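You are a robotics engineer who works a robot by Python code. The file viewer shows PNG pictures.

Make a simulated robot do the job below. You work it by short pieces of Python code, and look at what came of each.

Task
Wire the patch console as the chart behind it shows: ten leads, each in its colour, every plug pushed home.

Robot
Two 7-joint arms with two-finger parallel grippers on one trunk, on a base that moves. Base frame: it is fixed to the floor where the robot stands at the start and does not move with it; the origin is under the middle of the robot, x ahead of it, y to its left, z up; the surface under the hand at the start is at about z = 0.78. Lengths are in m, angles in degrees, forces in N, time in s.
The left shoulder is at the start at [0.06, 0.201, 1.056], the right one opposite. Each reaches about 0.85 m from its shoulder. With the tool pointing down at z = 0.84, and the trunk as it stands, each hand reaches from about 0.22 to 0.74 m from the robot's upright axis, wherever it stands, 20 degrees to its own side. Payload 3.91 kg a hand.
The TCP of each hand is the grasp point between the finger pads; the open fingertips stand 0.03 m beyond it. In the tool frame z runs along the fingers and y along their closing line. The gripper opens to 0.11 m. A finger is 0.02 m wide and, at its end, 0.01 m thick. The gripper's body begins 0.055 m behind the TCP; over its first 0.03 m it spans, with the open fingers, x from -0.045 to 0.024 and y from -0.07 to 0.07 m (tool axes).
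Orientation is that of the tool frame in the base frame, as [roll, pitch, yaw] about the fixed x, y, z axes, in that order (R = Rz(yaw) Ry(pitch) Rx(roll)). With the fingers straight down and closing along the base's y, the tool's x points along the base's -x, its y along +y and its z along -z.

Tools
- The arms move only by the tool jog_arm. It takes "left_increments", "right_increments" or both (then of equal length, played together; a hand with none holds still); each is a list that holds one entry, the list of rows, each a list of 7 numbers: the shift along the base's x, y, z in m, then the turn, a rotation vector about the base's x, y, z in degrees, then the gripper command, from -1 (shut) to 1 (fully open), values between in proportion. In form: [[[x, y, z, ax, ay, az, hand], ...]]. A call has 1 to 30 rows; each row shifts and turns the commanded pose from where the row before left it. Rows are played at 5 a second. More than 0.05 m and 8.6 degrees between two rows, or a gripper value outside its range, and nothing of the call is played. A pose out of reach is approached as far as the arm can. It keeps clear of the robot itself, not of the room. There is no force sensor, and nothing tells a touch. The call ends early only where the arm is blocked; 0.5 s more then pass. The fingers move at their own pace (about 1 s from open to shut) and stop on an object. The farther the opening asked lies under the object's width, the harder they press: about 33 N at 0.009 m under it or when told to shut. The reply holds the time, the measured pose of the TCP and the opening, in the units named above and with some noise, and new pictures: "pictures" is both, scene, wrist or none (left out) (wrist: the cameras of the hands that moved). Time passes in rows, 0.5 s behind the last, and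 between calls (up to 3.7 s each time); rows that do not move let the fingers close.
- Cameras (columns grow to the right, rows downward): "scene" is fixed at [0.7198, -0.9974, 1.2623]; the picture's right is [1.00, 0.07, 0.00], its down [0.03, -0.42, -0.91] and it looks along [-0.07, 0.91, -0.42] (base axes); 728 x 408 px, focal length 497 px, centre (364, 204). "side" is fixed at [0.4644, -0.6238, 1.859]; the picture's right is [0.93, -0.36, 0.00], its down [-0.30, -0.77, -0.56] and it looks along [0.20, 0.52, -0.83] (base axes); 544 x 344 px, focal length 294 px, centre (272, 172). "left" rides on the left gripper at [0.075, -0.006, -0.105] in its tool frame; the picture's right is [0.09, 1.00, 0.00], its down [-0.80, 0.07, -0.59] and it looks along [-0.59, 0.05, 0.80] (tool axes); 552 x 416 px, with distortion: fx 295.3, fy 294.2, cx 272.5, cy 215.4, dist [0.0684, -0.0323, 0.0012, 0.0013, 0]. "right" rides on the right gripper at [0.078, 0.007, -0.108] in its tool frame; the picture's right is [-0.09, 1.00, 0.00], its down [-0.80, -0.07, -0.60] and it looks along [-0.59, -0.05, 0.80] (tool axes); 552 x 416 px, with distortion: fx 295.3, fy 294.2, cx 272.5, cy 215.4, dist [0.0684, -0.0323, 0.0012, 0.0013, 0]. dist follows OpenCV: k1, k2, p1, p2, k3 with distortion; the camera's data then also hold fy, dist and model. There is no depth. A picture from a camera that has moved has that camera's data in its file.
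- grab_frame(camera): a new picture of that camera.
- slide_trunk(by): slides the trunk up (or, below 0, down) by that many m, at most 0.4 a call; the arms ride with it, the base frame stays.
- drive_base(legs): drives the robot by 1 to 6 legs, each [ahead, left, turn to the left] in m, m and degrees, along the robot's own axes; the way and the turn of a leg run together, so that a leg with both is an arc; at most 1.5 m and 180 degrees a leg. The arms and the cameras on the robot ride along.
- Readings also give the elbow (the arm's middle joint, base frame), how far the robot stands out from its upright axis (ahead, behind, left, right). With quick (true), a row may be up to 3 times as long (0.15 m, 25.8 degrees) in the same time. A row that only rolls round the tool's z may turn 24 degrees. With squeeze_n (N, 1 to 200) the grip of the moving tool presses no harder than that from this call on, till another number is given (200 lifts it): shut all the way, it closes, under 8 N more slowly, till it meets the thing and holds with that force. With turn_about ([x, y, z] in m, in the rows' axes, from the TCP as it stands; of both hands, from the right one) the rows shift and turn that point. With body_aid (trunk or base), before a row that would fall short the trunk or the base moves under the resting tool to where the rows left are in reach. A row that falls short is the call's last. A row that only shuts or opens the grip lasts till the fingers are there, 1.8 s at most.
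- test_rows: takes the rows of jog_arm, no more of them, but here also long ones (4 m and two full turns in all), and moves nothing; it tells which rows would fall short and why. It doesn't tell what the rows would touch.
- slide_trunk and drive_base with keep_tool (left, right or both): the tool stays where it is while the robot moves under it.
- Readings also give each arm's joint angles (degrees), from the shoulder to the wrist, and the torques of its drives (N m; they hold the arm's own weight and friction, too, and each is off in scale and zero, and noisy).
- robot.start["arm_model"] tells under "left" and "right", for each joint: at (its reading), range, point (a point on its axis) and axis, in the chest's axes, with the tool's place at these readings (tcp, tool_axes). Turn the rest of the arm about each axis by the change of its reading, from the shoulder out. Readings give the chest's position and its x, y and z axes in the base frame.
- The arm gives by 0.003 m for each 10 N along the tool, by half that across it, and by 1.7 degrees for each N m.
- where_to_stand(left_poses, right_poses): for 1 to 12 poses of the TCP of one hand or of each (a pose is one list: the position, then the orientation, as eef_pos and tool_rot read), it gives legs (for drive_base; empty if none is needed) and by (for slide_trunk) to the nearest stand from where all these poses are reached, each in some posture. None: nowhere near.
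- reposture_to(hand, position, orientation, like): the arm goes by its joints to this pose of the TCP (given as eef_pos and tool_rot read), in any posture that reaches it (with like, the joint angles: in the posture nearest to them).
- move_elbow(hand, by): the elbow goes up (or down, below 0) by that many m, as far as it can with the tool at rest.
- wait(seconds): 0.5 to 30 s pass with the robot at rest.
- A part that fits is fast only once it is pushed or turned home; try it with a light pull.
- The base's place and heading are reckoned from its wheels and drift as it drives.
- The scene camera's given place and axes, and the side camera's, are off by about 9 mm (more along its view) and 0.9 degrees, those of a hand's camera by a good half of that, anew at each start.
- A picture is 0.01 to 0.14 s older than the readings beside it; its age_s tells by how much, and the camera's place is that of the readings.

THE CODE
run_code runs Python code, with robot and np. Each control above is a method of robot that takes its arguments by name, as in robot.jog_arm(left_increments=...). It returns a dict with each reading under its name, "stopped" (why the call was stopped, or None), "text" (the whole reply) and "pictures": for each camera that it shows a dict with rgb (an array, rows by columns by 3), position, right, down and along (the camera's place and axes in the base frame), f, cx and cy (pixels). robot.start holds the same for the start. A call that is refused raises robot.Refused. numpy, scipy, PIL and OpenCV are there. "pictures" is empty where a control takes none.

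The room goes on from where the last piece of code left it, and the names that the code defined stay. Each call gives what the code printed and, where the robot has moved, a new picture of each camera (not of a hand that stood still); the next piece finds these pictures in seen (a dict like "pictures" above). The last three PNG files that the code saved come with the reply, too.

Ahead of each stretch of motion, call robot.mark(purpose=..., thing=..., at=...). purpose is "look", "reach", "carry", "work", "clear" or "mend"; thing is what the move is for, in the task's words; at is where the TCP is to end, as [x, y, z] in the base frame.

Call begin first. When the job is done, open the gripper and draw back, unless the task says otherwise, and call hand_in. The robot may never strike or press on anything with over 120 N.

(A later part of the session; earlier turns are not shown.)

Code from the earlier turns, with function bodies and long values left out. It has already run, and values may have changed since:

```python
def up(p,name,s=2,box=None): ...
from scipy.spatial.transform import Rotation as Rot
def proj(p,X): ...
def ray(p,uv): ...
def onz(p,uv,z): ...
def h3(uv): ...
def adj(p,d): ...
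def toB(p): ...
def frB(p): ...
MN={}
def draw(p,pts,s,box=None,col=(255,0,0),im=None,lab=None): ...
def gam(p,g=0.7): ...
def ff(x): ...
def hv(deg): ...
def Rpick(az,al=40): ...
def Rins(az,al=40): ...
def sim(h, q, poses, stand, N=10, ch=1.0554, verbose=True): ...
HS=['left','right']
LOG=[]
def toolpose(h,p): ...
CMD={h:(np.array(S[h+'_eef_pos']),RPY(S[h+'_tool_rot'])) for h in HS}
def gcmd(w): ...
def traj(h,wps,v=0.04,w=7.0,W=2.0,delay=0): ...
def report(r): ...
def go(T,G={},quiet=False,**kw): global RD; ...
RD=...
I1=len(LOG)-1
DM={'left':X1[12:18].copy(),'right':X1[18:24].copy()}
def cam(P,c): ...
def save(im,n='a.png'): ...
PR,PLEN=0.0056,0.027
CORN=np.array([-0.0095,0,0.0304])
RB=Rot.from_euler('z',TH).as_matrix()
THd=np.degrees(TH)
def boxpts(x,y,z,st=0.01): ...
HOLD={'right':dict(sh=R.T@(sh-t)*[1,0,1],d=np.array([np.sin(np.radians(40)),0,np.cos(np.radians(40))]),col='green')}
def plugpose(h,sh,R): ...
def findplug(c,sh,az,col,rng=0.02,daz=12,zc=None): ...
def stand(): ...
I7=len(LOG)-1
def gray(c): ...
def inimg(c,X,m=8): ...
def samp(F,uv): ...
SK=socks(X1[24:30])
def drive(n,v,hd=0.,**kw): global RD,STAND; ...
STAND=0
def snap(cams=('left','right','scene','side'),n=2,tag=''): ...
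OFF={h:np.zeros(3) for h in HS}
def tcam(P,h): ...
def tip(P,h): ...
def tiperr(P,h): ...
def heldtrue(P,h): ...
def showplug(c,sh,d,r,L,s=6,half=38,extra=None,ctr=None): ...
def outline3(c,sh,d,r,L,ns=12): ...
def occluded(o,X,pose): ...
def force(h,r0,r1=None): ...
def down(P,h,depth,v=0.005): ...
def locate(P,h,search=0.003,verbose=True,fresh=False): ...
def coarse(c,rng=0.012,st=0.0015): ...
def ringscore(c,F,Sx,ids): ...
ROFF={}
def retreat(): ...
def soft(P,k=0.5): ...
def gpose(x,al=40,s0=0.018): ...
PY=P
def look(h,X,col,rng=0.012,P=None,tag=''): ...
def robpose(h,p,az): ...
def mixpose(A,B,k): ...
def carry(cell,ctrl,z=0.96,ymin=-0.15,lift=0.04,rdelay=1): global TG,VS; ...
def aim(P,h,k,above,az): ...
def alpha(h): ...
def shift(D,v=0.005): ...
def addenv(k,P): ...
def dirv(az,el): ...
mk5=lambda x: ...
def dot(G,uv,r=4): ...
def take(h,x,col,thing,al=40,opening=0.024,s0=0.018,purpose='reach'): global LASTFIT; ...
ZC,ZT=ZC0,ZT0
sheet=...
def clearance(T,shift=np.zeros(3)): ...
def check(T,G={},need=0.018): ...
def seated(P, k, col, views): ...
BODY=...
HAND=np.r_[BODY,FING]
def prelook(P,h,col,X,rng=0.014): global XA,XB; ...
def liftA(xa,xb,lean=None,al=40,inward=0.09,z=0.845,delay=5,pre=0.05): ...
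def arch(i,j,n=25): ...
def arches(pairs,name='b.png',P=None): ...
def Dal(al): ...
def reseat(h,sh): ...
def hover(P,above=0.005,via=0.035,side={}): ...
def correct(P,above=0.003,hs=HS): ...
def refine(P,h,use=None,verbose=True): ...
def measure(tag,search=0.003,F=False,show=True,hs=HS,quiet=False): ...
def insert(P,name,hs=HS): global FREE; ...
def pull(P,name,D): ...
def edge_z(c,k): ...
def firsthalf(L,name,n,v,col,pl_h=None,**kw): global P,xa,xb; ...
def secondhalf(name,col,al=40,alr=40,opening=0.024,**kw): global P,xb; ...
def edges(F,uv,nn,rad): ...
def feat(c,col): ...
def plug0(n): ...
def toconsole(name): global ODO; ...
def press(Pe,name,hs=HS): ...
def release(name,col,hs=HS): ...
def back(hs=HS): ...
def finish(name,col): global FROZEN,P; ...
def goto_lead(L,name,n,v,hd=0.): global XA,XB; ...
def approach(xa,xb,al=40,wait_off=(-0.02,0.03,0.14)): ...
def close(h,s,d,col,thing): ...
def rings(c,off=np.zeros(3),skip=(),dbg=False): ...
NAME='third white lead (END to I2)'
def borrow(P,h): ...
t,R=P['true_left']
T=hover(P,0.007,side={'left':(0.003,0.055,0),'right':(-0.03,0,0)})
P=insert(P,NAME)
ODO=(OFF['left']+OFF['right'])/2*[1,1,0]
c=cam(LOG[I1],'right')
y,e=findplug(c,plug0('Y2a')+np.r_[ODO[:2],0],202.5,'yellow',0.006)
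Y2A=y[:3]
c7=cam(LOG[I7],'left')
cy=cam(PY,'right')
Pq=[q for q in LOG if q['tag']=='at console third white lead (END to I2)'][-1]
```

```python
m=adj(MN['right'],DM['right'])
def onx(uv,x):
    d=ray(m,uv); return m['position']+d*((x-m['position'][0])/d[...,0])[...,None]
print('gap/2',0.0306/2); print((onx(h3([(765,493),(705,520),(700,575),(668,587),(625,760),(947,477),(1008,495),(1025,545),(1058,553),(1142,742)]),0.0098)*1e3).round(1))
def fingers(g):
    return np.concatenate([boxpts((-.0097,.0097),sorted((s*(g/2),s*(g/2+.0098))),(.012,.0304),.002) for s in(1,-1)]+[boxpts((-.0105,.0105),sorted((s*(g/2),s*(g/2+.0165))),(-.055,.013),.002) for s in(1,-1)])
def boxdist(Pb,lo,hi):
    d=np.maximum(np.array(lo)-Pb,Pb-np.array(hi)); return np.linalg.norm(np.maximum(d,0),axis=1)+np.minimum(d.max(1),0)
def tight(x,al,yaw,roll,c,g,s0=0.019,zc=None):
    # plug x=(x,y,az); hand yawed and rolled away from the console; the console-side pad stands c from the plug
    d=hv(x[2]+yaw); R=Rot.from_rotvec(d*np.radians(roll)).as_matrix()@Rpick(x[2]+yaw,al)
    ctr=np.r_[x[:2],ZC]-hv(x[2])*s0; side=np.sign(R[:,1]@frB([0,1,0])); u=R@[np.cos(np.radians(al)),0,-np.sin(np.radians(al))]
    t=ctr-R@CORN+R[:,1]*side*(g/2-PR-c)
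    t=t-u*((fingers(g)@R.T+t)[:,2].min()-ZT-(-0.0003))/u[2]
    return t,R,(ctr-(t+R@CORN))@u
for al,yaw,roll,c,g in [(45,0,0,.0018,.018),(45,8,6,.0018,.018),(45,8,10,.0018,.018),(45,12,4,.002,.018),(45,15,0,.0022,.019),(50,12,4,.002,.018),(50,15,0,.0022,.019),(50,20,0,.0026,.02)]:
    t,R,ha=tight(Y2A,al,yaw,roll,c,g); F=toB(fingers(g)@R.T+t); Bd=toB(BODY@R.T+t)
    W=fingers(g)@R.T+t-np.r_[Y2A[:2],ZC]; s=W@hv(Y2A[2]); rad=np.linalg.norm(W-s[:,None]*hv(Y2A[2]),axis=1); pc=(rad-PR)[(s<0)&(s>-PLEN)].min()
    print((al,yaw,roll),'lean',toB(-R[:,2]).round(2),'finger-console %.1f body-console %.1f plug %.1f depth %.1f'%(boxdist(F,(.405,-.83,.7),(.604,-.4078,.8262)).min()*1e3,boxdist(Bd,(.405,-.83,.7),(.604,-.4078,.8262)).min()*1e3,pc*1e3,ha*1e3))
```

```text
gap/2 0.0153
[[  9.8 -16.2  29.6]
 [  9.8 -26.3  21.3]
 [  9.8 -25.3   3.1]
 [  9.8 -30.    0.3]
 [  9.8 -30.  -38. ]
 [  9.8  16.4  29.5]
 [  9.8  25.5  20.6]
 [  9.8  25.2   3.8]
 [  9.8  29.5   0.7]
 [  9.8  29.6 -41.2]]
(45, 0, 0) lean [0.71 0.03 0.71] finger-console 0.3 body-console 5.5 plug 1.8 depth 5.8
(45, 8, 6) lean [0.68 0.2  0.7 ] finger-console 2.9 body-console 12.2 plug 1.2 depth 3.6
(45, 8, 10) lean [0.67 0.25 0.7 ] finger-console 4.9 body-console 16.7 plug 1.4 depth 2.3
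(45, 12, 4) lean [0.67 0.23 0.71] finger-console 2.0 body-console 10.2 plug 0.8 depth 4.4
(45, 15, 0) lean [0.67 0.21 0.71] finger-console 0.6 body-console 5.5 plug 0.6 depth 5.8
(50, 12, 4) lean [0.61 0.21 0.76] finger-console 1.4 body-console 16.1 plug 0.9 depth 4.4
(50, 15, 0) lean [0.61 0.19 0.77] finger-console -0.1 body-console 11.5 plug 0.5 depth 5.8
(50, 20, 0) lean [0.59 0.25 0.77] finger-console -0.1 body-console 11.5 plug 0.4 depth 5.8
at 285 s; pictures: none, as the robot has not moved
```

```python
def fingers(g):
    return np.concatenate([boxpts((-.0097,.0097),sorted((s*(g/2),s*(g/2+.0101))),(.002,.026),.002) for s in(1,-1)]+[boxpts((-.0097,.0097),sorted((s*(g/2),s*(g/2+.007))),(.026,.0304),.002) for s in(1,-1)]+[boxpts((-.0105,.0105),sorted((s*(g/2),s*(g/2+.0148))),(-.055,.003),.002) for s in(1,-1)])
for al,yaw,roll,c,g in [(45,0,0,.002,.018),(45,5,3,.0025,.019),(45,8,3,.0028,.019),(45,8,5,.0028,.019),(48,8,0,.0028,.019),(48,8,3,.0028,.019)]:
    t,R,ha=tight(Y2A,al,yaw,roll,c,g); F=toB(fingers(g)@R.T+t); Bd=toB(BODY@R.T+t)
    W=fingers(g)@R.T+t-np.r_[Y2A[:2],ZC]; s=W@hv(Y2A[2]); rad=np.linalg.norm(W-s[:,None]*hv(Y2A[2]),axis=1); pc=(rad-PR)[(s<0)&(s>-PLEN)].min()
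    print((al,yaw,roll),'finger-console %.1f body-console %.1f plug %.1f depth %.1f'%(boxdist(F,(.405,-.83,.7),(.604,-.4078,.8262)).min()*1e3,boxdist(Bd,(.405,-.83,.7),(.604,-.4078,.8262)).min()*1e3,pc*1e3,ha*1e3))
t,R,ha=tight(Y2A,45,8,3,.0028,.019)
for st in [(0.06,-0.21,0),(0.09,-0.21,0),(0.09,-0.26,0)]:
    print(st); q=sim('right',RD['right_joint angles'],[(toB(t)+[0,0,.05],RB.T@R),(toB(t),RB.T@R),((0.50,-0.385,1.18),Rins(-170,45))],st)
```

```text
(45, 0, 0) finger-console 2.1 body-console 5.5 plug 2.0 depth 5.8
(45, 5, 3) finger-console 3.8 body-console 8.4 plug 2.0 depth 4.8
(45, 8, 3) finger-console 3.9 body-console 8.5 plug 1.9 depth 4.8
(45, 8, 5) finger-console 5.0 body-console 10.7 plug 2.1 depth 4.2
(48, 8, 0) finger-console 2.1 body-console 9.1 plug 1.9 depth 5.8
(48, 8, 3) finger-console 3.6 body-console 12.1 plug 2.0 depth 4.9
(0.06, -0.21, 0)
right [ 0.515 -0.379  0.861] [-33.  83. -63.  67.  28. 100. -25.] step 50 err 0.0001 min j6 1 elbow [ 0.4  -0.25  1.16]
right [ 0.515 -0.379  0.811] [-30.  88. -61.  64.  31.  96. -23.] step 1 err 0.0 min j6 96 elbow [ 0.41 -0.26  1.13]
right [ 0.5   -0.385  1.18 ] [-108.   35. -117.  113.   38.   41.  -38.] step 10 err 0.0 min j6 41 elbow [ 0.06 -0.33  1.38]
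(0.09, -0.21, 0)
right [ 0.515 -0.379  0.861] [-37.  81. -63.  76.  28.  96. -26.] step 49 err 0.0001 min j6 0 elbow [ 0.41 -0.24  1.17]
right [ 0.515 -0.379  0.811] [-34.  86. -61.  73.  31.  92. -25.] step 1 err 0.0 min j6 92 elbow [ 0.43 -0.24  1.14]
right [ 0.5   -0.385  1.18 ] [-115.   38. -125.  117.   39.   43.  -40.] step 10 err 0.0001 min j6 43 elbow [ 0.06 -0.32  1.37]
(0.09, -0.26, 0)
right [ 0.515 -0.379  0.861] [-41.  83. -62.  73.  32.  99. -21.] step 49 err 0.0001 min j6 0 elbow [ 0.4  -0.27  1.17]
right [ 0.515 -0.379  0.811] [-38.  88. -60.  71.  34.  95. -20.] step 1 err 0.0 min j6 95 elbow [ 0.41 -0.27  1.14]
right [ 0.5   -0.385  1.18 ] [-115.   43. -117.  116.   39.   43.  -32.] step 10 err 0.0 min j6 43 elbow [ 0.05 -0.35  1.36]
at 285 s; pictures: none, as the robot has not moved
```

```python
def drive_via(pts,hd=0.):
    # straight legs through bench points (true frame), turning on the last
    global RD,STAND
    o,h0=stand(); legs=[]; p=o.copy(); Rz=Rot.from_euler('z',-h0,degrees=True).as_matrix()
    for i,(n,v) in enumerate(pts):
        tgt=frB([n,v,0])-ODO; D=(Rz@(tgt-p))[:2]; th=np.radians(THd+hd-h0) if i==len(pts)-1 else 0.
        if abs(np.degrees(th))<0.5: th=0.
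        V=np.eye(2) if th==0 else np.array([[np.sin(th),np.cos(th)-1],[1-np.cos(th),np.sin(th)]])/th
        legs.append([*map(float,np.linalg.solve(V,D)),float(np.degrees(th))]); p=tgt
    r=robot.drive_base(legs=legs); RD=r
    o1,h1=stand(); Rz=Rot.from_euler('z',h1-h0,degrees=True).as_matrix()
    for h in HS: CMD[h]=(o1+Rz@(CMD[h][0]-o),Rz@CMD[h][1])
    STAND+=1; print('legs',np.round(legs,3).tolist(),'stopped',r['stopped'],'at',toB(o1+ODO),round(h1-THd,2)); report(r)
    if r['stopped']: print(r['text']); raise RuntimeError('drive stopped')
addenv('arches',toB(np.concatenate([arch(i,j,40) for i,j in [(8,19),(6,18),(9,17),(4,16),(7,15),(2,14),(5,13)]])))
robot.mark(purpose='reach',thing='near plug of the second yellow lead',at=list(map(float,t)))
drive_via([(-0.03,-0.275),(0.07,-0.21)])
P=snap(tag='at Y2',n=2); soft(P,0.8)
for h in HS: locate(P,h,0.012,fresh=True)
XA=Y2A.copy(); XA[:2]-=OFF['right'][:2]
gp,gR,_=tight(XA,45,6,4,.0026,.019)
T={'right':traj('right',[(gp+[0,0,0.055]+frB([0,0.006,0]),gR)],w=6)}; check(T)
```

```text
legs [[0.011, 0.191, 0.0], [0.1, 0.065, 0.0]] stopped None at [ 0.0663 -0.2019  0.    ] 0.23
left err mm [ 3.2 -4.1 -0.7] deg [0.  0.1 0.1] gap 0.026 q [ 30.  72.  71.  74. -51.  64. -56.]
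right err mm [ 5.1 -5.9 -1.2] deg [ 0.  -0.  -0.1] gap 0.0254 q [ 25.  13.  20. 139.  26. -12. -58.]
left no sockets
right [10, 11, 12, 13] rms px 0.02 shift mm [ 1.9 -3.5  0.7] deg [-0.3   0.04 -1.05] sd [0.7 0.8 0.6]
{'hands': (0.137, 17)}
17 rows: every row is in reach
at 288 s; pictures: scene, right, left, side
```

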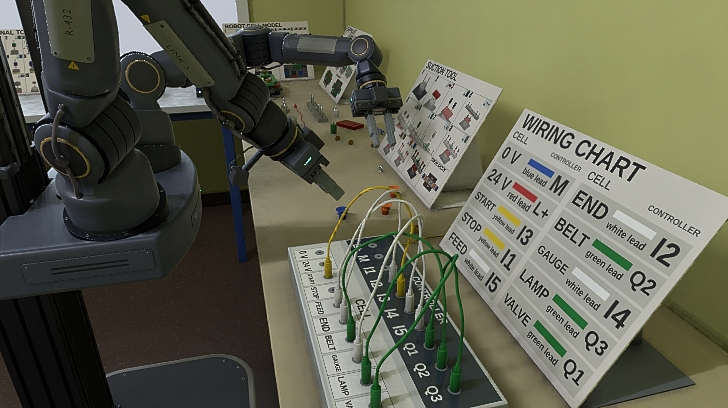

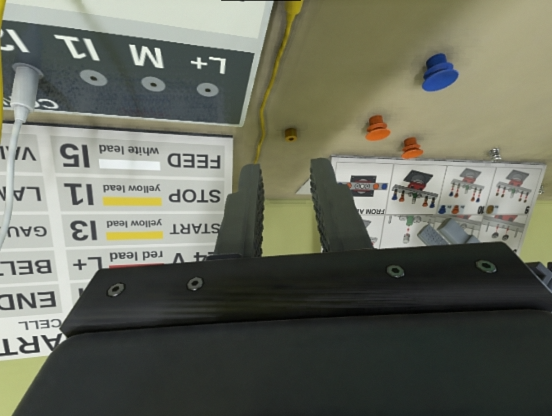

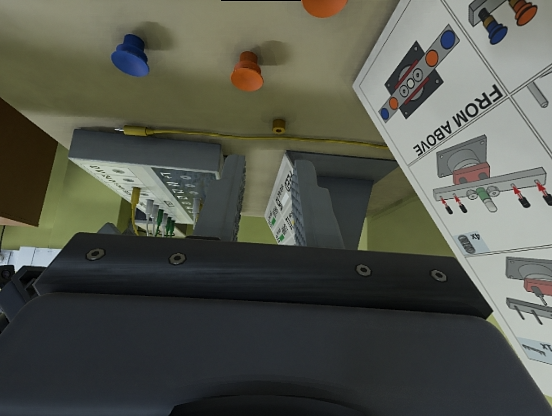

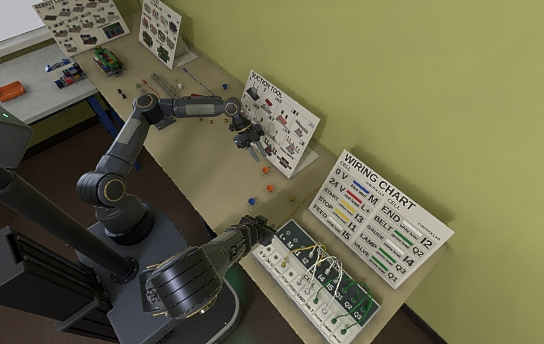

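```python
import inspect
names=['go','traj','look','tight','close','take','carry','toconsole','hover','measure','insert','finish','firsthalf','secondhalf','liftA','approach','gpose','plugpose','robpose','mixpose','fitplug','mk5','findplug','check','plugdist','reseat','correct','locate','sheet','snap','grab','cam','tcam','toolpose','soft','showplug','Rpick','Rins','aim','tip','tiperr','sim','clearance','drive','drive_via','plug0','release','back','fingers','refine','seated','arches','shift','grip','gcmd','dirv','draw','up','save','gam','proj','ray','onz','tri']
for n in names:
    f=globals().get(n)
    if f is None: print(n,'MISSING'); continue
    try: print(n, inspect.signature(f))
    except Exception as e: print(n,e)
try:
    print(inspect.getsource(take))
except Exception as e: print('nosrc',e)
print(HOLD, OFF, ODO, CMD)
```

```text
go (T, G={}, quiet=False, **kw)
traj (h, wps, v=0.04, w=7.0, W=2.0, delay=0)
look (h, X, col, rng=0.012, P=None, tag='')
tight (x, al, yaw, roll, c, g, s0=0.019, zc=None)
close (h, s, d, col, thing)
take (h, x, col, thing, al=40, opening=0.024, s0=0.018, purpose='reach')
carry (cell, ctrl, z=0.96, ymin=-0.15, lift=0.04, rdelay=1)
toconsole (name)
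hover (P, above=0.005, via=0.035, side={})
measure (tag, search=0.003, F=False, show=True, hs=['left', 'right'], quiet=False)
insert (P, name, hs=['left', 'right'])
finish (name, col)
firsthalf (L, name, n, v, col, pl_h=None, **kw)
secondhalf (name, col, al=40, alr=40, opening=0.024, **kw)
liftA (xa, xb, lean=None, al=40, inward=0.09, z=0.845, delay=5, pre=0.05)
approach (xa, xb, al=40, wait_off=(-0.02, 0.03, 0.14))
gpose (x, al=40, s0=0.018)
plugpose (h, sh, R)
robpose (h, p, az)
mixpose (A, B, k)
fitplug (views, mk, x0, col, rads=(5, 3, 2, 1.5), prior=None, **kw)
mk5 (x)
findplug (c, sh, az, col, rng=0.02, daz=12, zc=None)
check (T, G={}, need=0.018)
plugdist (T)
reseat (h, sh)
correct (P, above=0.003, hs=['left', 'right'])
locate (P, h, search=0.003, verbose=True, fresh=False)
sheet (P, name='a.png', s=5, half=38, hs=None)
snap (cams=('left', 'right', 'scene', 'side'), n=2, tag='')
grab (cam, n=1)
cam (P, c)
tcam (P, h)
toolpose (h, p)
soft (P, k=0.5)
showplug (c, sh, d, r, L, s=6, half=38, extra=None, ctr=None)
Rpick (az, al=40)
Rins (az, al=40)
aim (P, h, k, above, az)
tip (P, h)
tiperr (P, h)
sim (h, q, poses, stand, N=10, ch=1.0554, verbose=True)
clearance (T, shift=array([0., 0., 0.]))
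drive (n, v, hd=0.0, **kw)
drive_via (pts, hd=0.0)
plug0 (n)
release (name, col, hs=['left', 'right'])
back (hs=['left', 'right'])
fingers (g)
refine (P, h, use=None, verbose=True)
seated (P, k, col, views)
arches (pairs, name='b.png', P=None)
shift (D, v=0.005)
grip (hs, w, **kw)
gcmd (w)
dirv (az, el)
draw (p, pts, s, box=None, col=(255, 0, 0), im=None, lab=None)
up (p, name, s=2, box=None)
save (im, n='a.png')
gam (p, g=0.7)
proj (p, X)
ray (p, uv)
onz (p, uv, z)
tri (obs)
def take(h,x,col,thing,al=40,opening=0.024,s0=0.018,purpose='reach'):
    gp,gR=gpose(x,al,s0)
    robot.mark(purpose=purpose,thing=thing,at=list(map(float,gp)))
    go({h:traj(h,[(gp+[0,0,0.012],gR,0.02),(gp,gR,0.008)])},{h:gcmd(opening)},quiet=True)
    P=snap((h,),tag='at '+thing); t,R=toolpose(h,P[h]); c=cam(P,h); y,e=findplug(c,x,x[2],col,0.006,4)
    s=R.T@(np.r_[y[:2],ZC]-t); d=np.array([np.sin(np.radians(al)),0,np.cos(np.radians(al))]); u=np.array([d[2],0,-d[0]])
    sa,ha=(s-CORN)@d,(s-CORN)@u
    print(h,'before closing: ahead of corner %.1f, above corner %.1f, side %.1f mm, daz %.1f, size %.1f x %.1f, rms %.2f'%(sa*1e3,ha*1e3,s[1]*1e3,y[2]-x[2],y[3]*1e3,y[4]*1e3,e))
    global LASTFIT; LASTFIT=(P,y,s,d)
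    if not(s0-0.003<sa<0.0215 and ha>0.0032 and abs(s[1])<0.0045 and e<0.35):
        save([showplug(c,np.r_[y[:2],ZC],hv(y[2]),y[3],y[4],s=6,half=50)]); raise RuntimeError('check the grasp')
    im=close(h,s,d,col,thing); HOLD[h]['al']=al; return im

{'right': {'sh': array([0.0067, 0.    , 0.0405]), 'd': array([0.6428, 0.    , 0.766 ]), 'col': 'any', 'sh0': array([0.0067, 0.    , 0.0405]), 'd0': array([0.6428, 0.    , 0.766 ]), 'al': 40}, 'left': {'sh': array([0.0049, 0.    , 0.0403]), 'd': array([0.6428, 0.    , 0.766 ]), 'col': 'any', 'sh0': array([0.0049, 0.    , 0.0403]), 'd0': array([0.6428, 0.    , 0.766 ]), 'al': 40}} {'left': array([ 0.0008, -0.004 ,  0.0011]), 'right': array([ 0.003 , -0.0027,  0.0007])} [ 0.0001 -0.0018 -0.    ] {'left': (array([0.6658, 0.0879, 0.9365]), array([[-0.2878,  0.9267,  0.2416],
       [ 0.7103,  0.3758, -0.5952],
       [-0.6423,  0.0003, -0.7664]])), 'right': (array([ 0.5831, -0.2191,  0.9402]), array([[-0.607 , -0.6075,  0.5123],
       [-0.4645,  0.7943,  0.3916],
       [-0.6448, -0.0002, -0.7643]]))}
at 288 s; pictures: none, as the robot has not moved
```

```python
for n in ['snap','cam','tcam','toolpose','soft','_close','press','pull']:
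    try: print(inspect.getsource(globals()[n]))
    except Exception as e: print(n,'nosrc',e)
print(XA,gp,toB(gp))
T={'right':traj('right',[(gp+[0,0,0.055]+frB([0,0.006,0]),gR)],w=6)}
assert check(T)
robot.mark(purpose='reach',thing='near plug of the second yellow lead',at=list(map(float,gp)))
go(T,{'right':gcmd(0.019)})
P,xa,e,im1=look('right',XA,'yellow',0.012,tag='pre Y2a'); soft(P)
save([im1]); up(P['right'],'b.png',2); up(P['scene'],'c.png',2)
```

```text
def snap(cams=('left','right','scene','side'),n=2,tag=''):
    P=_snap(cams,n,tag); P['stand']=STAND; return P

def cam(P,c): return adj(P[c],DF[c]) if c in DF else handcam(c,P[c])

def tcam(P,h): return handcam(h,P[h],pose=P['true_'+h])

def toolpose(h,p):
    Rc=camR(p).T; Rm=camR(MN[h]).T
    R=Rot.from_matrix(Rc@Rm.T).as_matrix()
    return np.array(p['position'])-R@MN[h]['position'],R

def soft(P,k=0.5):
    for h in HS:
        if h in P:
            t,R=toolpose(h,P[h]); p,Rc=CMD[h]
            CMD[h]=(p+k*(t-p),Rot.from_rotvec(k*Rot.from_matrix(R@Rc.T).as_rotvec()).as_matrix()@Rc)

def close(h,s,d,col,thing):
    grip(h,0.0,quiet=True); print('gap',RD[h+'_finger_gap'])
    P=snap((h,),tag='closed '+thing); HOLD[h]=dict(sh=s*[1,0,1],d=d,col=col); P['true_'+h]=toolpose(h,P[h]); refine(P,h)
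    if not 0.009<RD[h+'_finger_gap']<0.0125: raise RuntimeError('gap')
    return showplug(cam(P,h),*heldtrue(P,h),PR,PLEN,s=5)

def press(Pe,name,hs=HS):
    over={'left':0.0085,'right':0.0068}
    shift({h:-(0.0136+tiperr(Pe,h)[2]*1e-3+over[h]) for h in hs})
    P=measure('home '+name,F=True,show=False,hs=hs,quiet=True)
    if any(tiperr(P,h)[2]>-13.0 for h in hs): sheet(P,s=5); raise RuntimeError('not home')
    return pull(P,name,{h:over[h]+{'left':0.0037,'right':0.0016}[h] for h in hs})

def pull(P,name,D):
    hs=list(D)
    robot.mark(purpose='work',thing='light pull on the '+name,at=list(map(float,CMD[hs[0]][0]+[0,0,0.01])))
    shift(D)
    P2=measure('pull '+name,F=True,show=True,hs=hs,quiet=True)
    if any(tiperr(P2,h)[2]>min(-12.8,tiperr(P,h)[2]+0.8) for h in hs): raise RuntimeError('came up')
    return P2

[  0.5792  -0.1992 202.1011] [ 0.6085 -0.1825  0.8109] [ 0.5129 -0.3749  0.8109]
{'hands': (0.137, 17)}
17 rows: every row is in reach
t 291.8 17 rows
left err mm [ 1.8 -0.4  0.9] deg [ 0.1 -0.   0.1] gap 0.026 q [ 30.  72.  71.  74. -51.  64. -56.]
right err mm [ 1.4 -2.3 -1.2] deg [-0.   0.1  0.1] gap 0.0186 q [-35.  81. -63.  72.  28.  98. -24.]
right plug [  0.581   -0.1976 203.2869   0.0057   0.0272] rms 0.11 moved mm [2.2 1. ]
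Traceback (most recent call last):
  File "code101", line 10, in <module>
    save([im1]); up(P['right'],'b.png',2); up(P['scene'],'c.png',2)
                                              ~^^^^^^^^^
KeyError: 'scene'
at 292 s; pictures: scene, right, side, a.png, b.png
```

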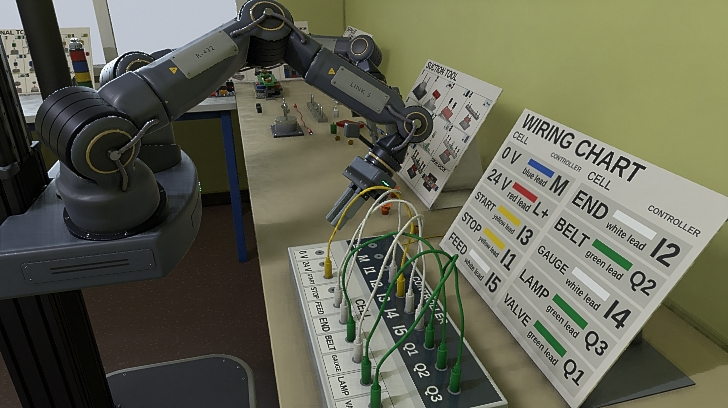

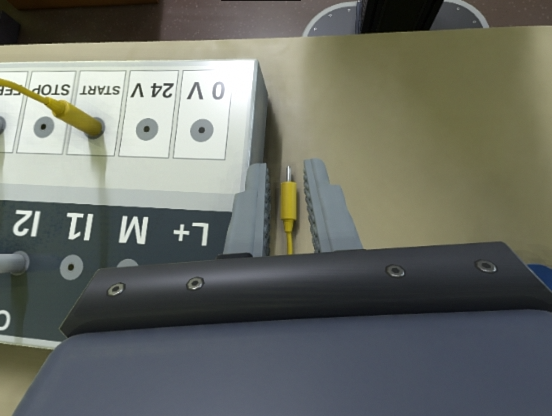

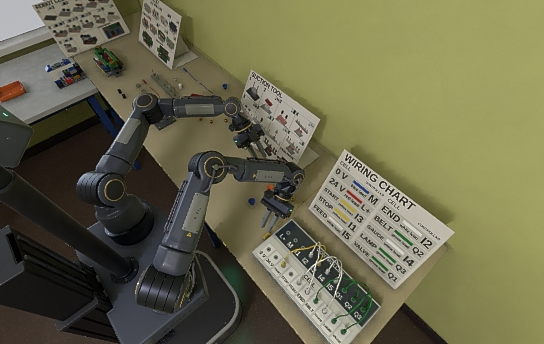

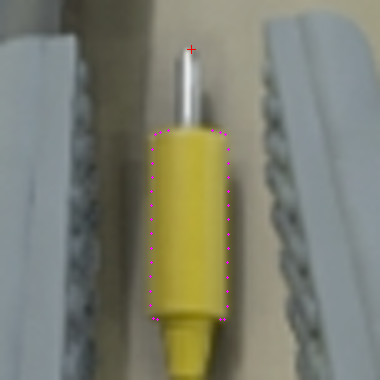

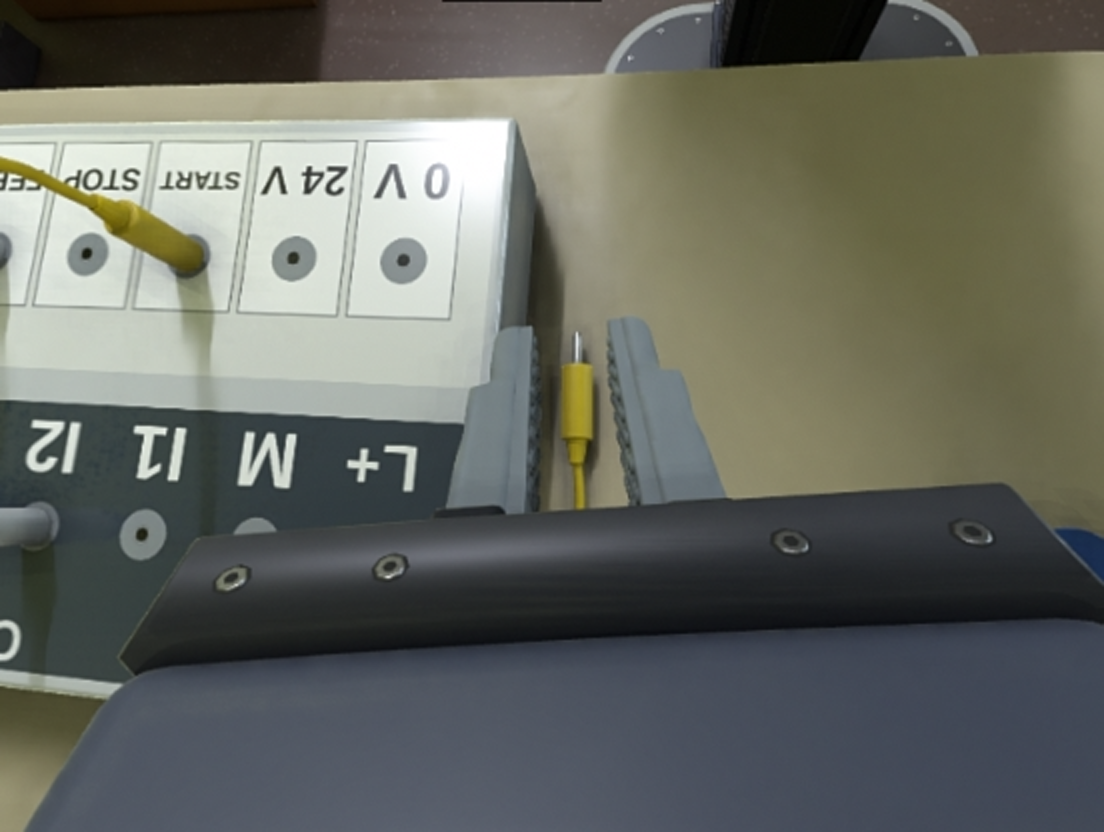

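```python
P=snap(('right',),n=3,tag='pre Y2a 2')
o_,r_=OFF['right'].copy(),ROFF['right'].copy()
locate(P,'right',0.008,fresh=True)
c=tcam(P,'right'); xt,e=findplug(c,xa[:2].tolist()+[0],xa[2],'yellow',0.01)
print('true plug',toB(np.r_[xt[:2],0]),xt[2]-THd,e)
edge=np.array([frB([n,-0.408,z]) for n in np.linspace(0.405,0.604,9) for z in (0.826,ZT)])
save(draw(gam(c),proj(c,edge),5,(200,40,380,270)))
gp,gR,ha=tight(xa,45,6,4,.0026,.019); off=OFF['right']
F=toB(fingers(.019)@gR.T+gp+off); m=(F[:,2]<0.83)
print('finger min v',F[m,1].min(),'above corner',ha)
H=toB(HAND@gR.T+gp+off); m=(H[:,1]<-0.405)&(H[:,0]<0.607); print('hand over console min z',H[m,2].min(), 'hand min z', H[:len(BODY),2].min())
clearance({'right':[(gp,gR)]})
```

```text
right [0, 1, 3, 12, 2, 13] rms px 0.05 shift mm [ 0.1 -4.2  0.6] deg [-0.21  0.2  -0.43] sd [0.3 0.2 0.4]
true plug [ 0.4814 -0.3843  0.    ] 183.6989937285906 0.10339488877790408
finger min v -0.4025664951397027 above corner 0.004528288589847208
hand over console min z 0.7952387250961303 hand min z 0.8247644507779477
{'r-console': (0.011, 0), 'r-bench': (0.044, 0), 'hands': (0.13, 0)}
at 292 s; pictures: a.png
```

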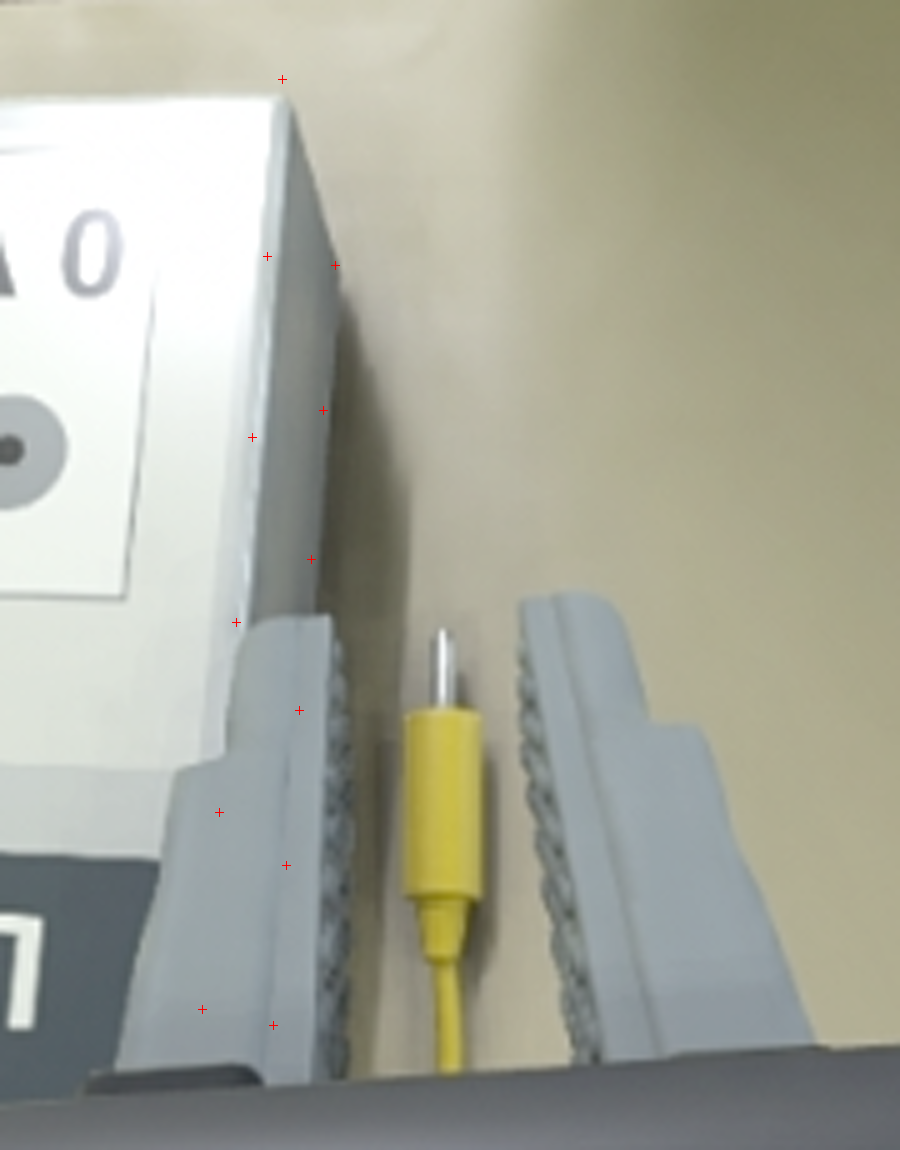

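```python
OFF['right']=o_; ROFF['right']=r_
gp,gR,ha=tight(xa,45,6,4,.0030,.019)
robot.mark(purpose='reach',thing='near plug of the second yellow lead',at=list(map(float,gp)))
go({'right':traj('right',[(gp+[0,0,0.035]+frB([0,0.002,0]),gR,0.015),(gp+[0,0,0.012]+frB([0,0.0008,0]),gR,0.01)])},{'right':gcmd(0.019)})
P=snap(('right',),n=3,tag='above Y2a'); t,R=toolpose('right',P['right']); c=cam(P,'right'); y,e=findplug(c,xa,xa[2],'yellow',0.006,4)
print(y,e,'tool-cmd',toB(t-CMD['right'][0])*1e3)
g2,R2,ha=tight(y,45,6,4,.0028,.019); print('to go (bench mm)',toB(g2-t)*1e3,np.degrees(Rot.from_matrix(R2@R.T).as_rotvec()))
save([showplug(c,np.r_[y[:2],ZC],hv(y[2]),y[3],y[4],s=6,half=70)])
```

```text
t 293.4 6 rows
left err mm [1.8 0.2 0.1] deg [ 0.1 -0.   0.1] gap 0.026 q [ 30.  72.  70.  74. -51.  64. -56.]
right err mm [ 2.5 -0.7 -0.3] deg [-0.1 -0.   0.1] gap 0.0186 q [-32.  86. -62.  69.  30.  95. -24.]
[  0.5798  -0.1976 203.0882   0.0057   0.0272] 0.08493138499924566 tool-cmd [ 0.3323 -0.5587  1.1619]
to go (bench mm) [ -1.4411   0.2422 -13.1619] [ 0.0614 -0.0453 -0.1594]
at 293 s; pictures: scene, right, side, a.png
```

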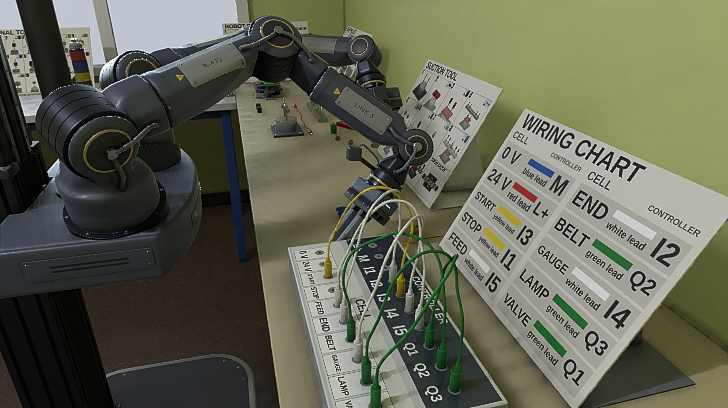

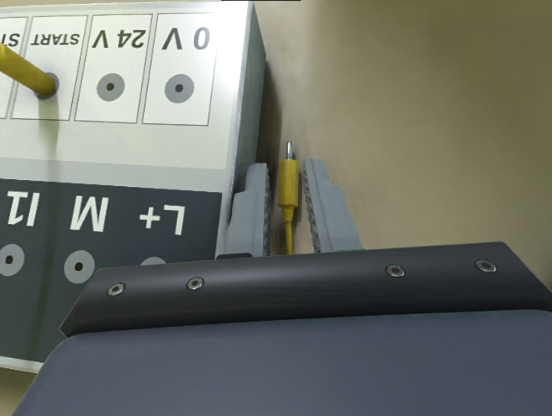

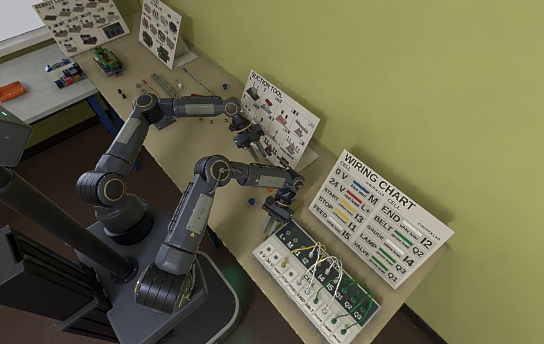

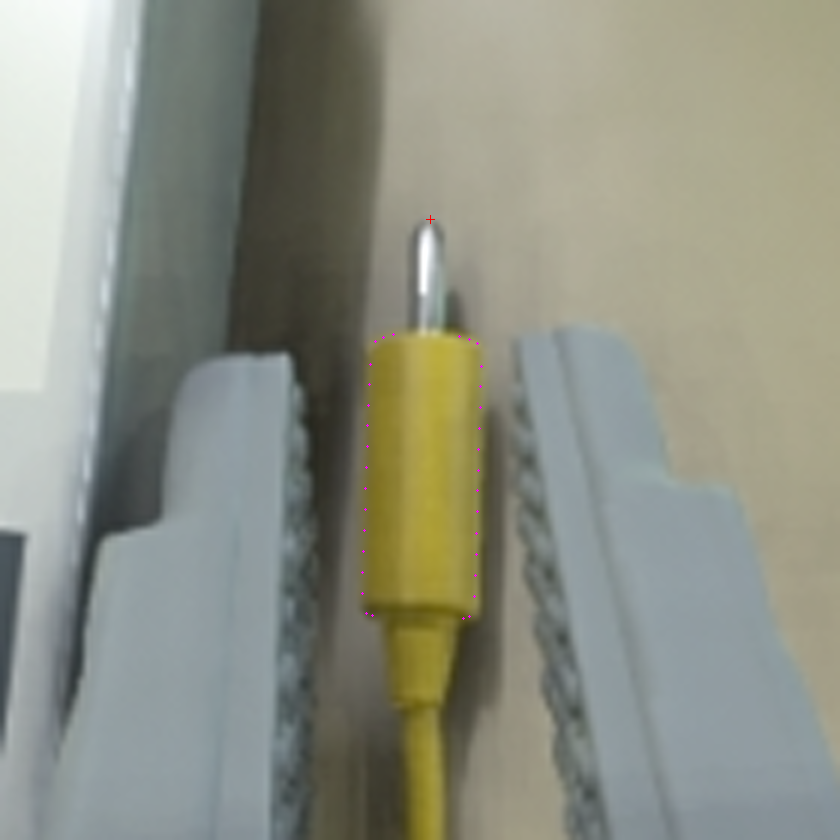

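```python
tgt=CMD['right'][0]+(g2-t)+[0,0,0.0004]
go({'right':traj('right',[(tgt,R2,0.007)],W=1)},quiet=True)
P=snap(('right',),n=2,tag='at Y2a'); t,R=toolpose('right',P['right']); c=cam(P,'right'); y,e=findplug(c,y,y[2],'yellow',0.005,4)
al=45; s=R.T@(np.r_[y[:2],ZC]-t); d=Dal(al); u=np.array([d[2],0,-d[0]]); sa,ha=(s-CORN)@d,(s-CORN)@u
print('ahead %.1f above %.1f side %.1f rms %.2f'%(sa*1e3,ha*1e3,s[1]*1e3,e),'dir in tool',R.T@hv(y[2]),'finger low z',(fingers(.019)@R.T+t)[:,2].min()-ZT)
ims=[showplug(c,np.r_[y[:2],ZC],hv(y[2]),y[3],y[4],s=5)]
if 0.016<sa<0.0215 and ha>0.0032 and abs(s[1])<0.0035 and e<0.35:
    ims.append(close('right',s,d,'yellow','near plug Y2')); HOLD['right']['al']=45
save(ims); print(HOLD['right'])
```

```text
ahead 18.3 above 4.3 side 1.4 rms 0.12 dir in tool [0.709  0.1075 0.6969] finger low z 9.765610036471806e-05
gap 0.0107
right seat mm [ 6.6  0.3 40.3] change [ 0.1  0.3 -0. ] tilt [-0.3 -1.3] pts [34] rms 0.3
{'sh': array([0.0066, 0.0003, 0.0403]), 'd': array([0.7039, 0.0166, 0.7101]), 'col': 'yellow', 'sh0': array([0.0065, 0.    , 0.0403]), 'd0': array([0.7071, 0.    , 0.7071]), 'al': 45}
at 295 s; pictures: scene, right, side, a.png
```

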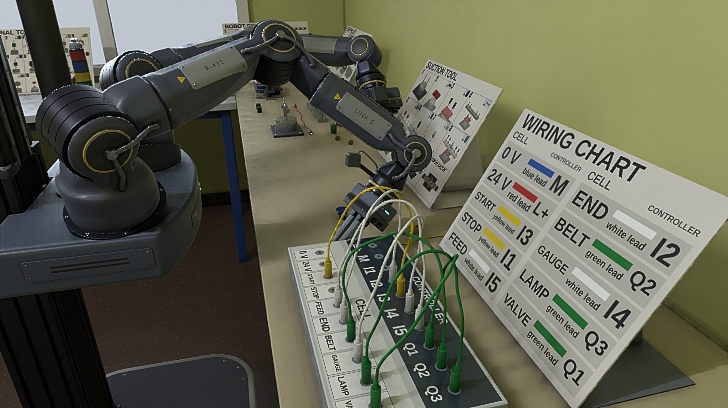

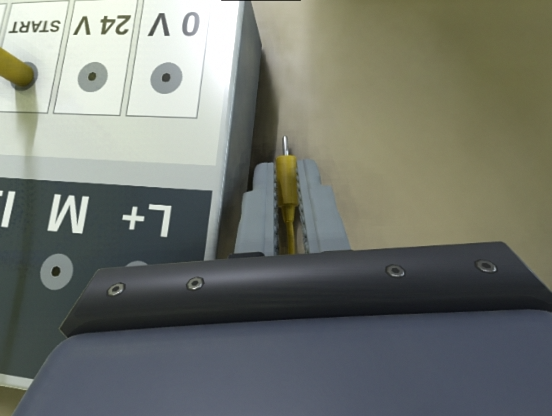

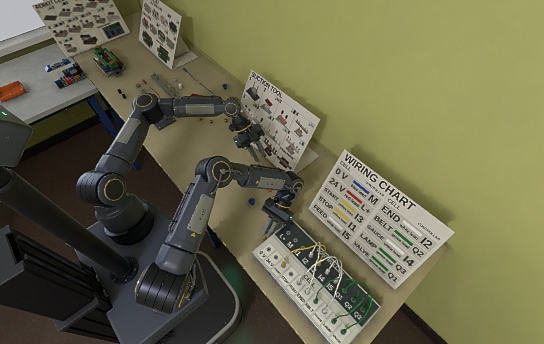

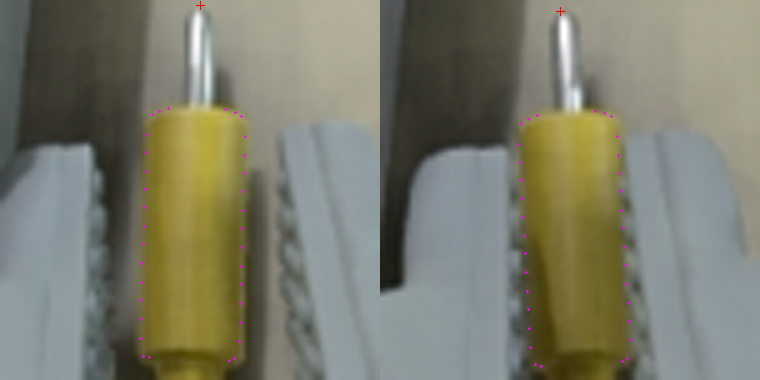

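```python
def tiltR(R,az,deg):
    return Rot.from_rotvec(np.cross([0,0,1],hv(az+THd))*np.radians(deg)).as_matrix()@R
p0,R0=CMD['right']; sh0=toB(p0+R0@HOLD['right']['sh']); print(sh0)
Rf=tiltR(Rins(-168+THd,45),10,20)
A=(p0+[0,0,0.045]+frB([0.004,0.003,0]),R0)
Bp=plugpose('right',frB([0.485,-0.378,1.15]),Rf)
Rm=mixpose(A,Bp,0.4)[1]; M=plugpose('right',frB([0.505,-0.378,0.985]),Rm)
T={'right':traj('right',[A+(0.018,),M+(0.025,),Bp+(0.022,)],w=6,W=3)}
check(T)
for p,R in T['right'][::3]: print(toB(p+R@HOLD['right']['sh']).round(3),toB(R@HOLD['right']['d']).round(2))
q=sim('right',np.array(RD['right_joint_angles'] if 'right_joint_angles' in RD else [-32,86,-62,69,30,95,-24.]),[(toB(p),RB.T@R) for p,R in (A,M,Bp)],(*toB(stand()[0])[:2],stand()[1]-THd))
print([k for k in RD])
```

```text
[ 0.4811 -0.3794  0.7863]
{'r-console': (0.01, 0), 'r-bench': (0.043, 0), 'hands': (0.13, 0)}
21 rows: every row is in reach
[ 0.481 -0.379  0.786] [-0.99 -0.15 -0.01]
[ 0.483 -0.378  0.812] [-0.99 -0.15 -0.01]
[ 0.49  -0.377  0.871] [-0.98 -0.16 -0.13]
[ 0.498 -0.378  0.937] [-0.93 -0.16 -0.34]
[ 0.502 -0.378  1.   ] [-0.83 -0.14 -0.54]
[ 0.496 -0.378  1.058] [-0.66 -0.11 -0.74]
[ 0.489 -0.378  1.119] [-0.45 -0.07 -0.89]
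[ 0.485 -0.378  1.15 ] [-0.34 -0.04 -0.94]
right [ 0.518 -0.37   0.855] [-33.  83. -63.  68.  29.  99. -24.] step 0 err 0.0 min j6 95 elbow [ 0.41 -0.24  1.16]
right [ 0.523 -0.374  1.022] [-52.  58. -76.  84.  27.  88. -29.] step 3 err 0.0 min j6 88 elbow [ 0.3  -0.25  1.3 ]
right [ 0.474 -0.381  1.189] [-100.   36. -114.  101.   26.   68.  -31.] step 6 err 0.0 min j6 68 elbow [ 0.09 -0.31  1.38]
['stopped', 'text', 'time', 'left_eef_pos', 'left_tool_rot', 'left_finger_gap', 'left_joint angles', 'left_joint torques', 'left_elbow', 'right_eef_pos', 'right_tool_rot', 'right_finger_gap', 'right_joint angles', 'right_joint torques', 'right_elbow', "right joints allow a turn about the tool's z of", 'trunk travel left (down, up)', 'robot x, y, heading', 'stands out', 'chest position', 'chest axes', 'pictures']
at 295 s; pictures: scene, side
```

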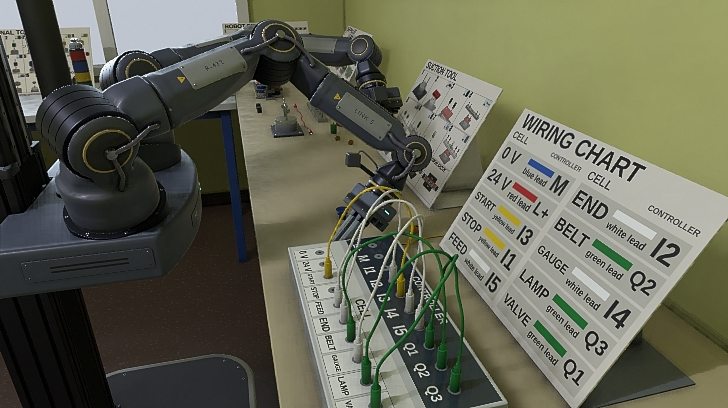

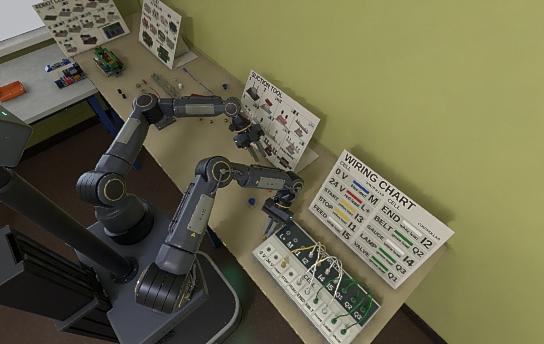

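```python
P=snap(('left','right','side'),n=3,tag='before lift Y2')
c=cam(P,'left'); pts=np.array([frB([n,-0.37,ZC]) for n in np.arange(0.55,0.9,0.05)])-ODO
save(draw(gam(c),proj(c,pts),2),'a.png')
```

```text
at 295 s; pictures: a.png
```

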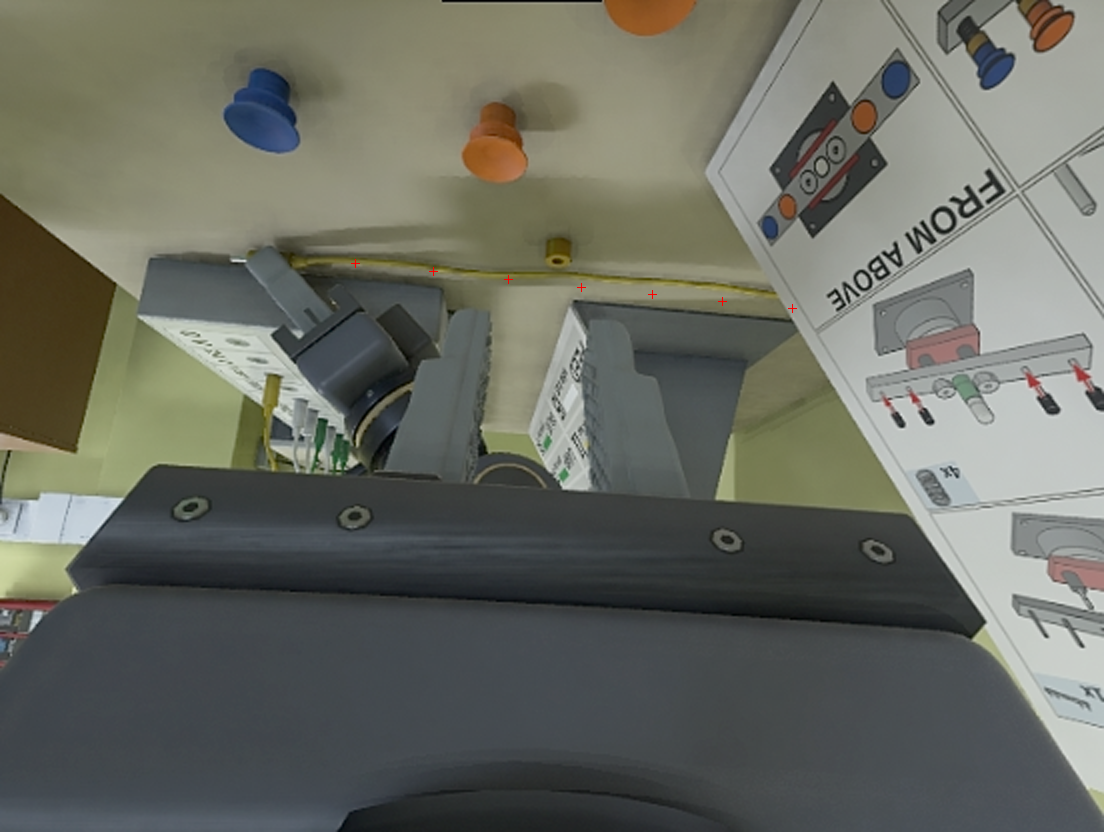

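```python
Rf=tiltR(Rins(-175+THd,45),3,20)
Bp=plugpose('right',frB([0.485,-0.384,1.13]),Rf)
Rm=mixpose(A,Bp,0.42)[1]; M=plugpose('right',frB([0.505,-0.386,0.985]),Rm)
T={'right':traj('right',[A+(0.018,),M+(0.022,),Bp+(0.016,)],w=6,W=3)}
check(T,need=0.009)
robot.mark(purpose='carry',thing='second yellow lead, lifted out by its near plug',at=list(map(float,Bp[0])))
go(T)
P=snap(n=2,tag='Y2 lifted'); up(gam(P['left']),'a.png',2); up(gam(P['scene']),'b.png',3,(250,0,520,330))
```

```text
{'r-console': (0.01, 0), 'r-bench': (0.043, 0), 'hands': (0.13, 0)}
23 rows: every row is in reach
t 300.0 23 rows
left err mm [ 1.9 -0.1  0.3] deg [-0.1 -0.  -0.1] gap 0.026 q [ 30.  72.  71.  73. -51.  65. -56.]
right err mm [ 3.8  1.7 -1.3] deg [-0.   0.2  0.1] gap 0.0107 q [-100.   39. -115.  105.   28.   65.  -27.]
at 302 s; pictures: scene, right, side, a.png, b.png
```

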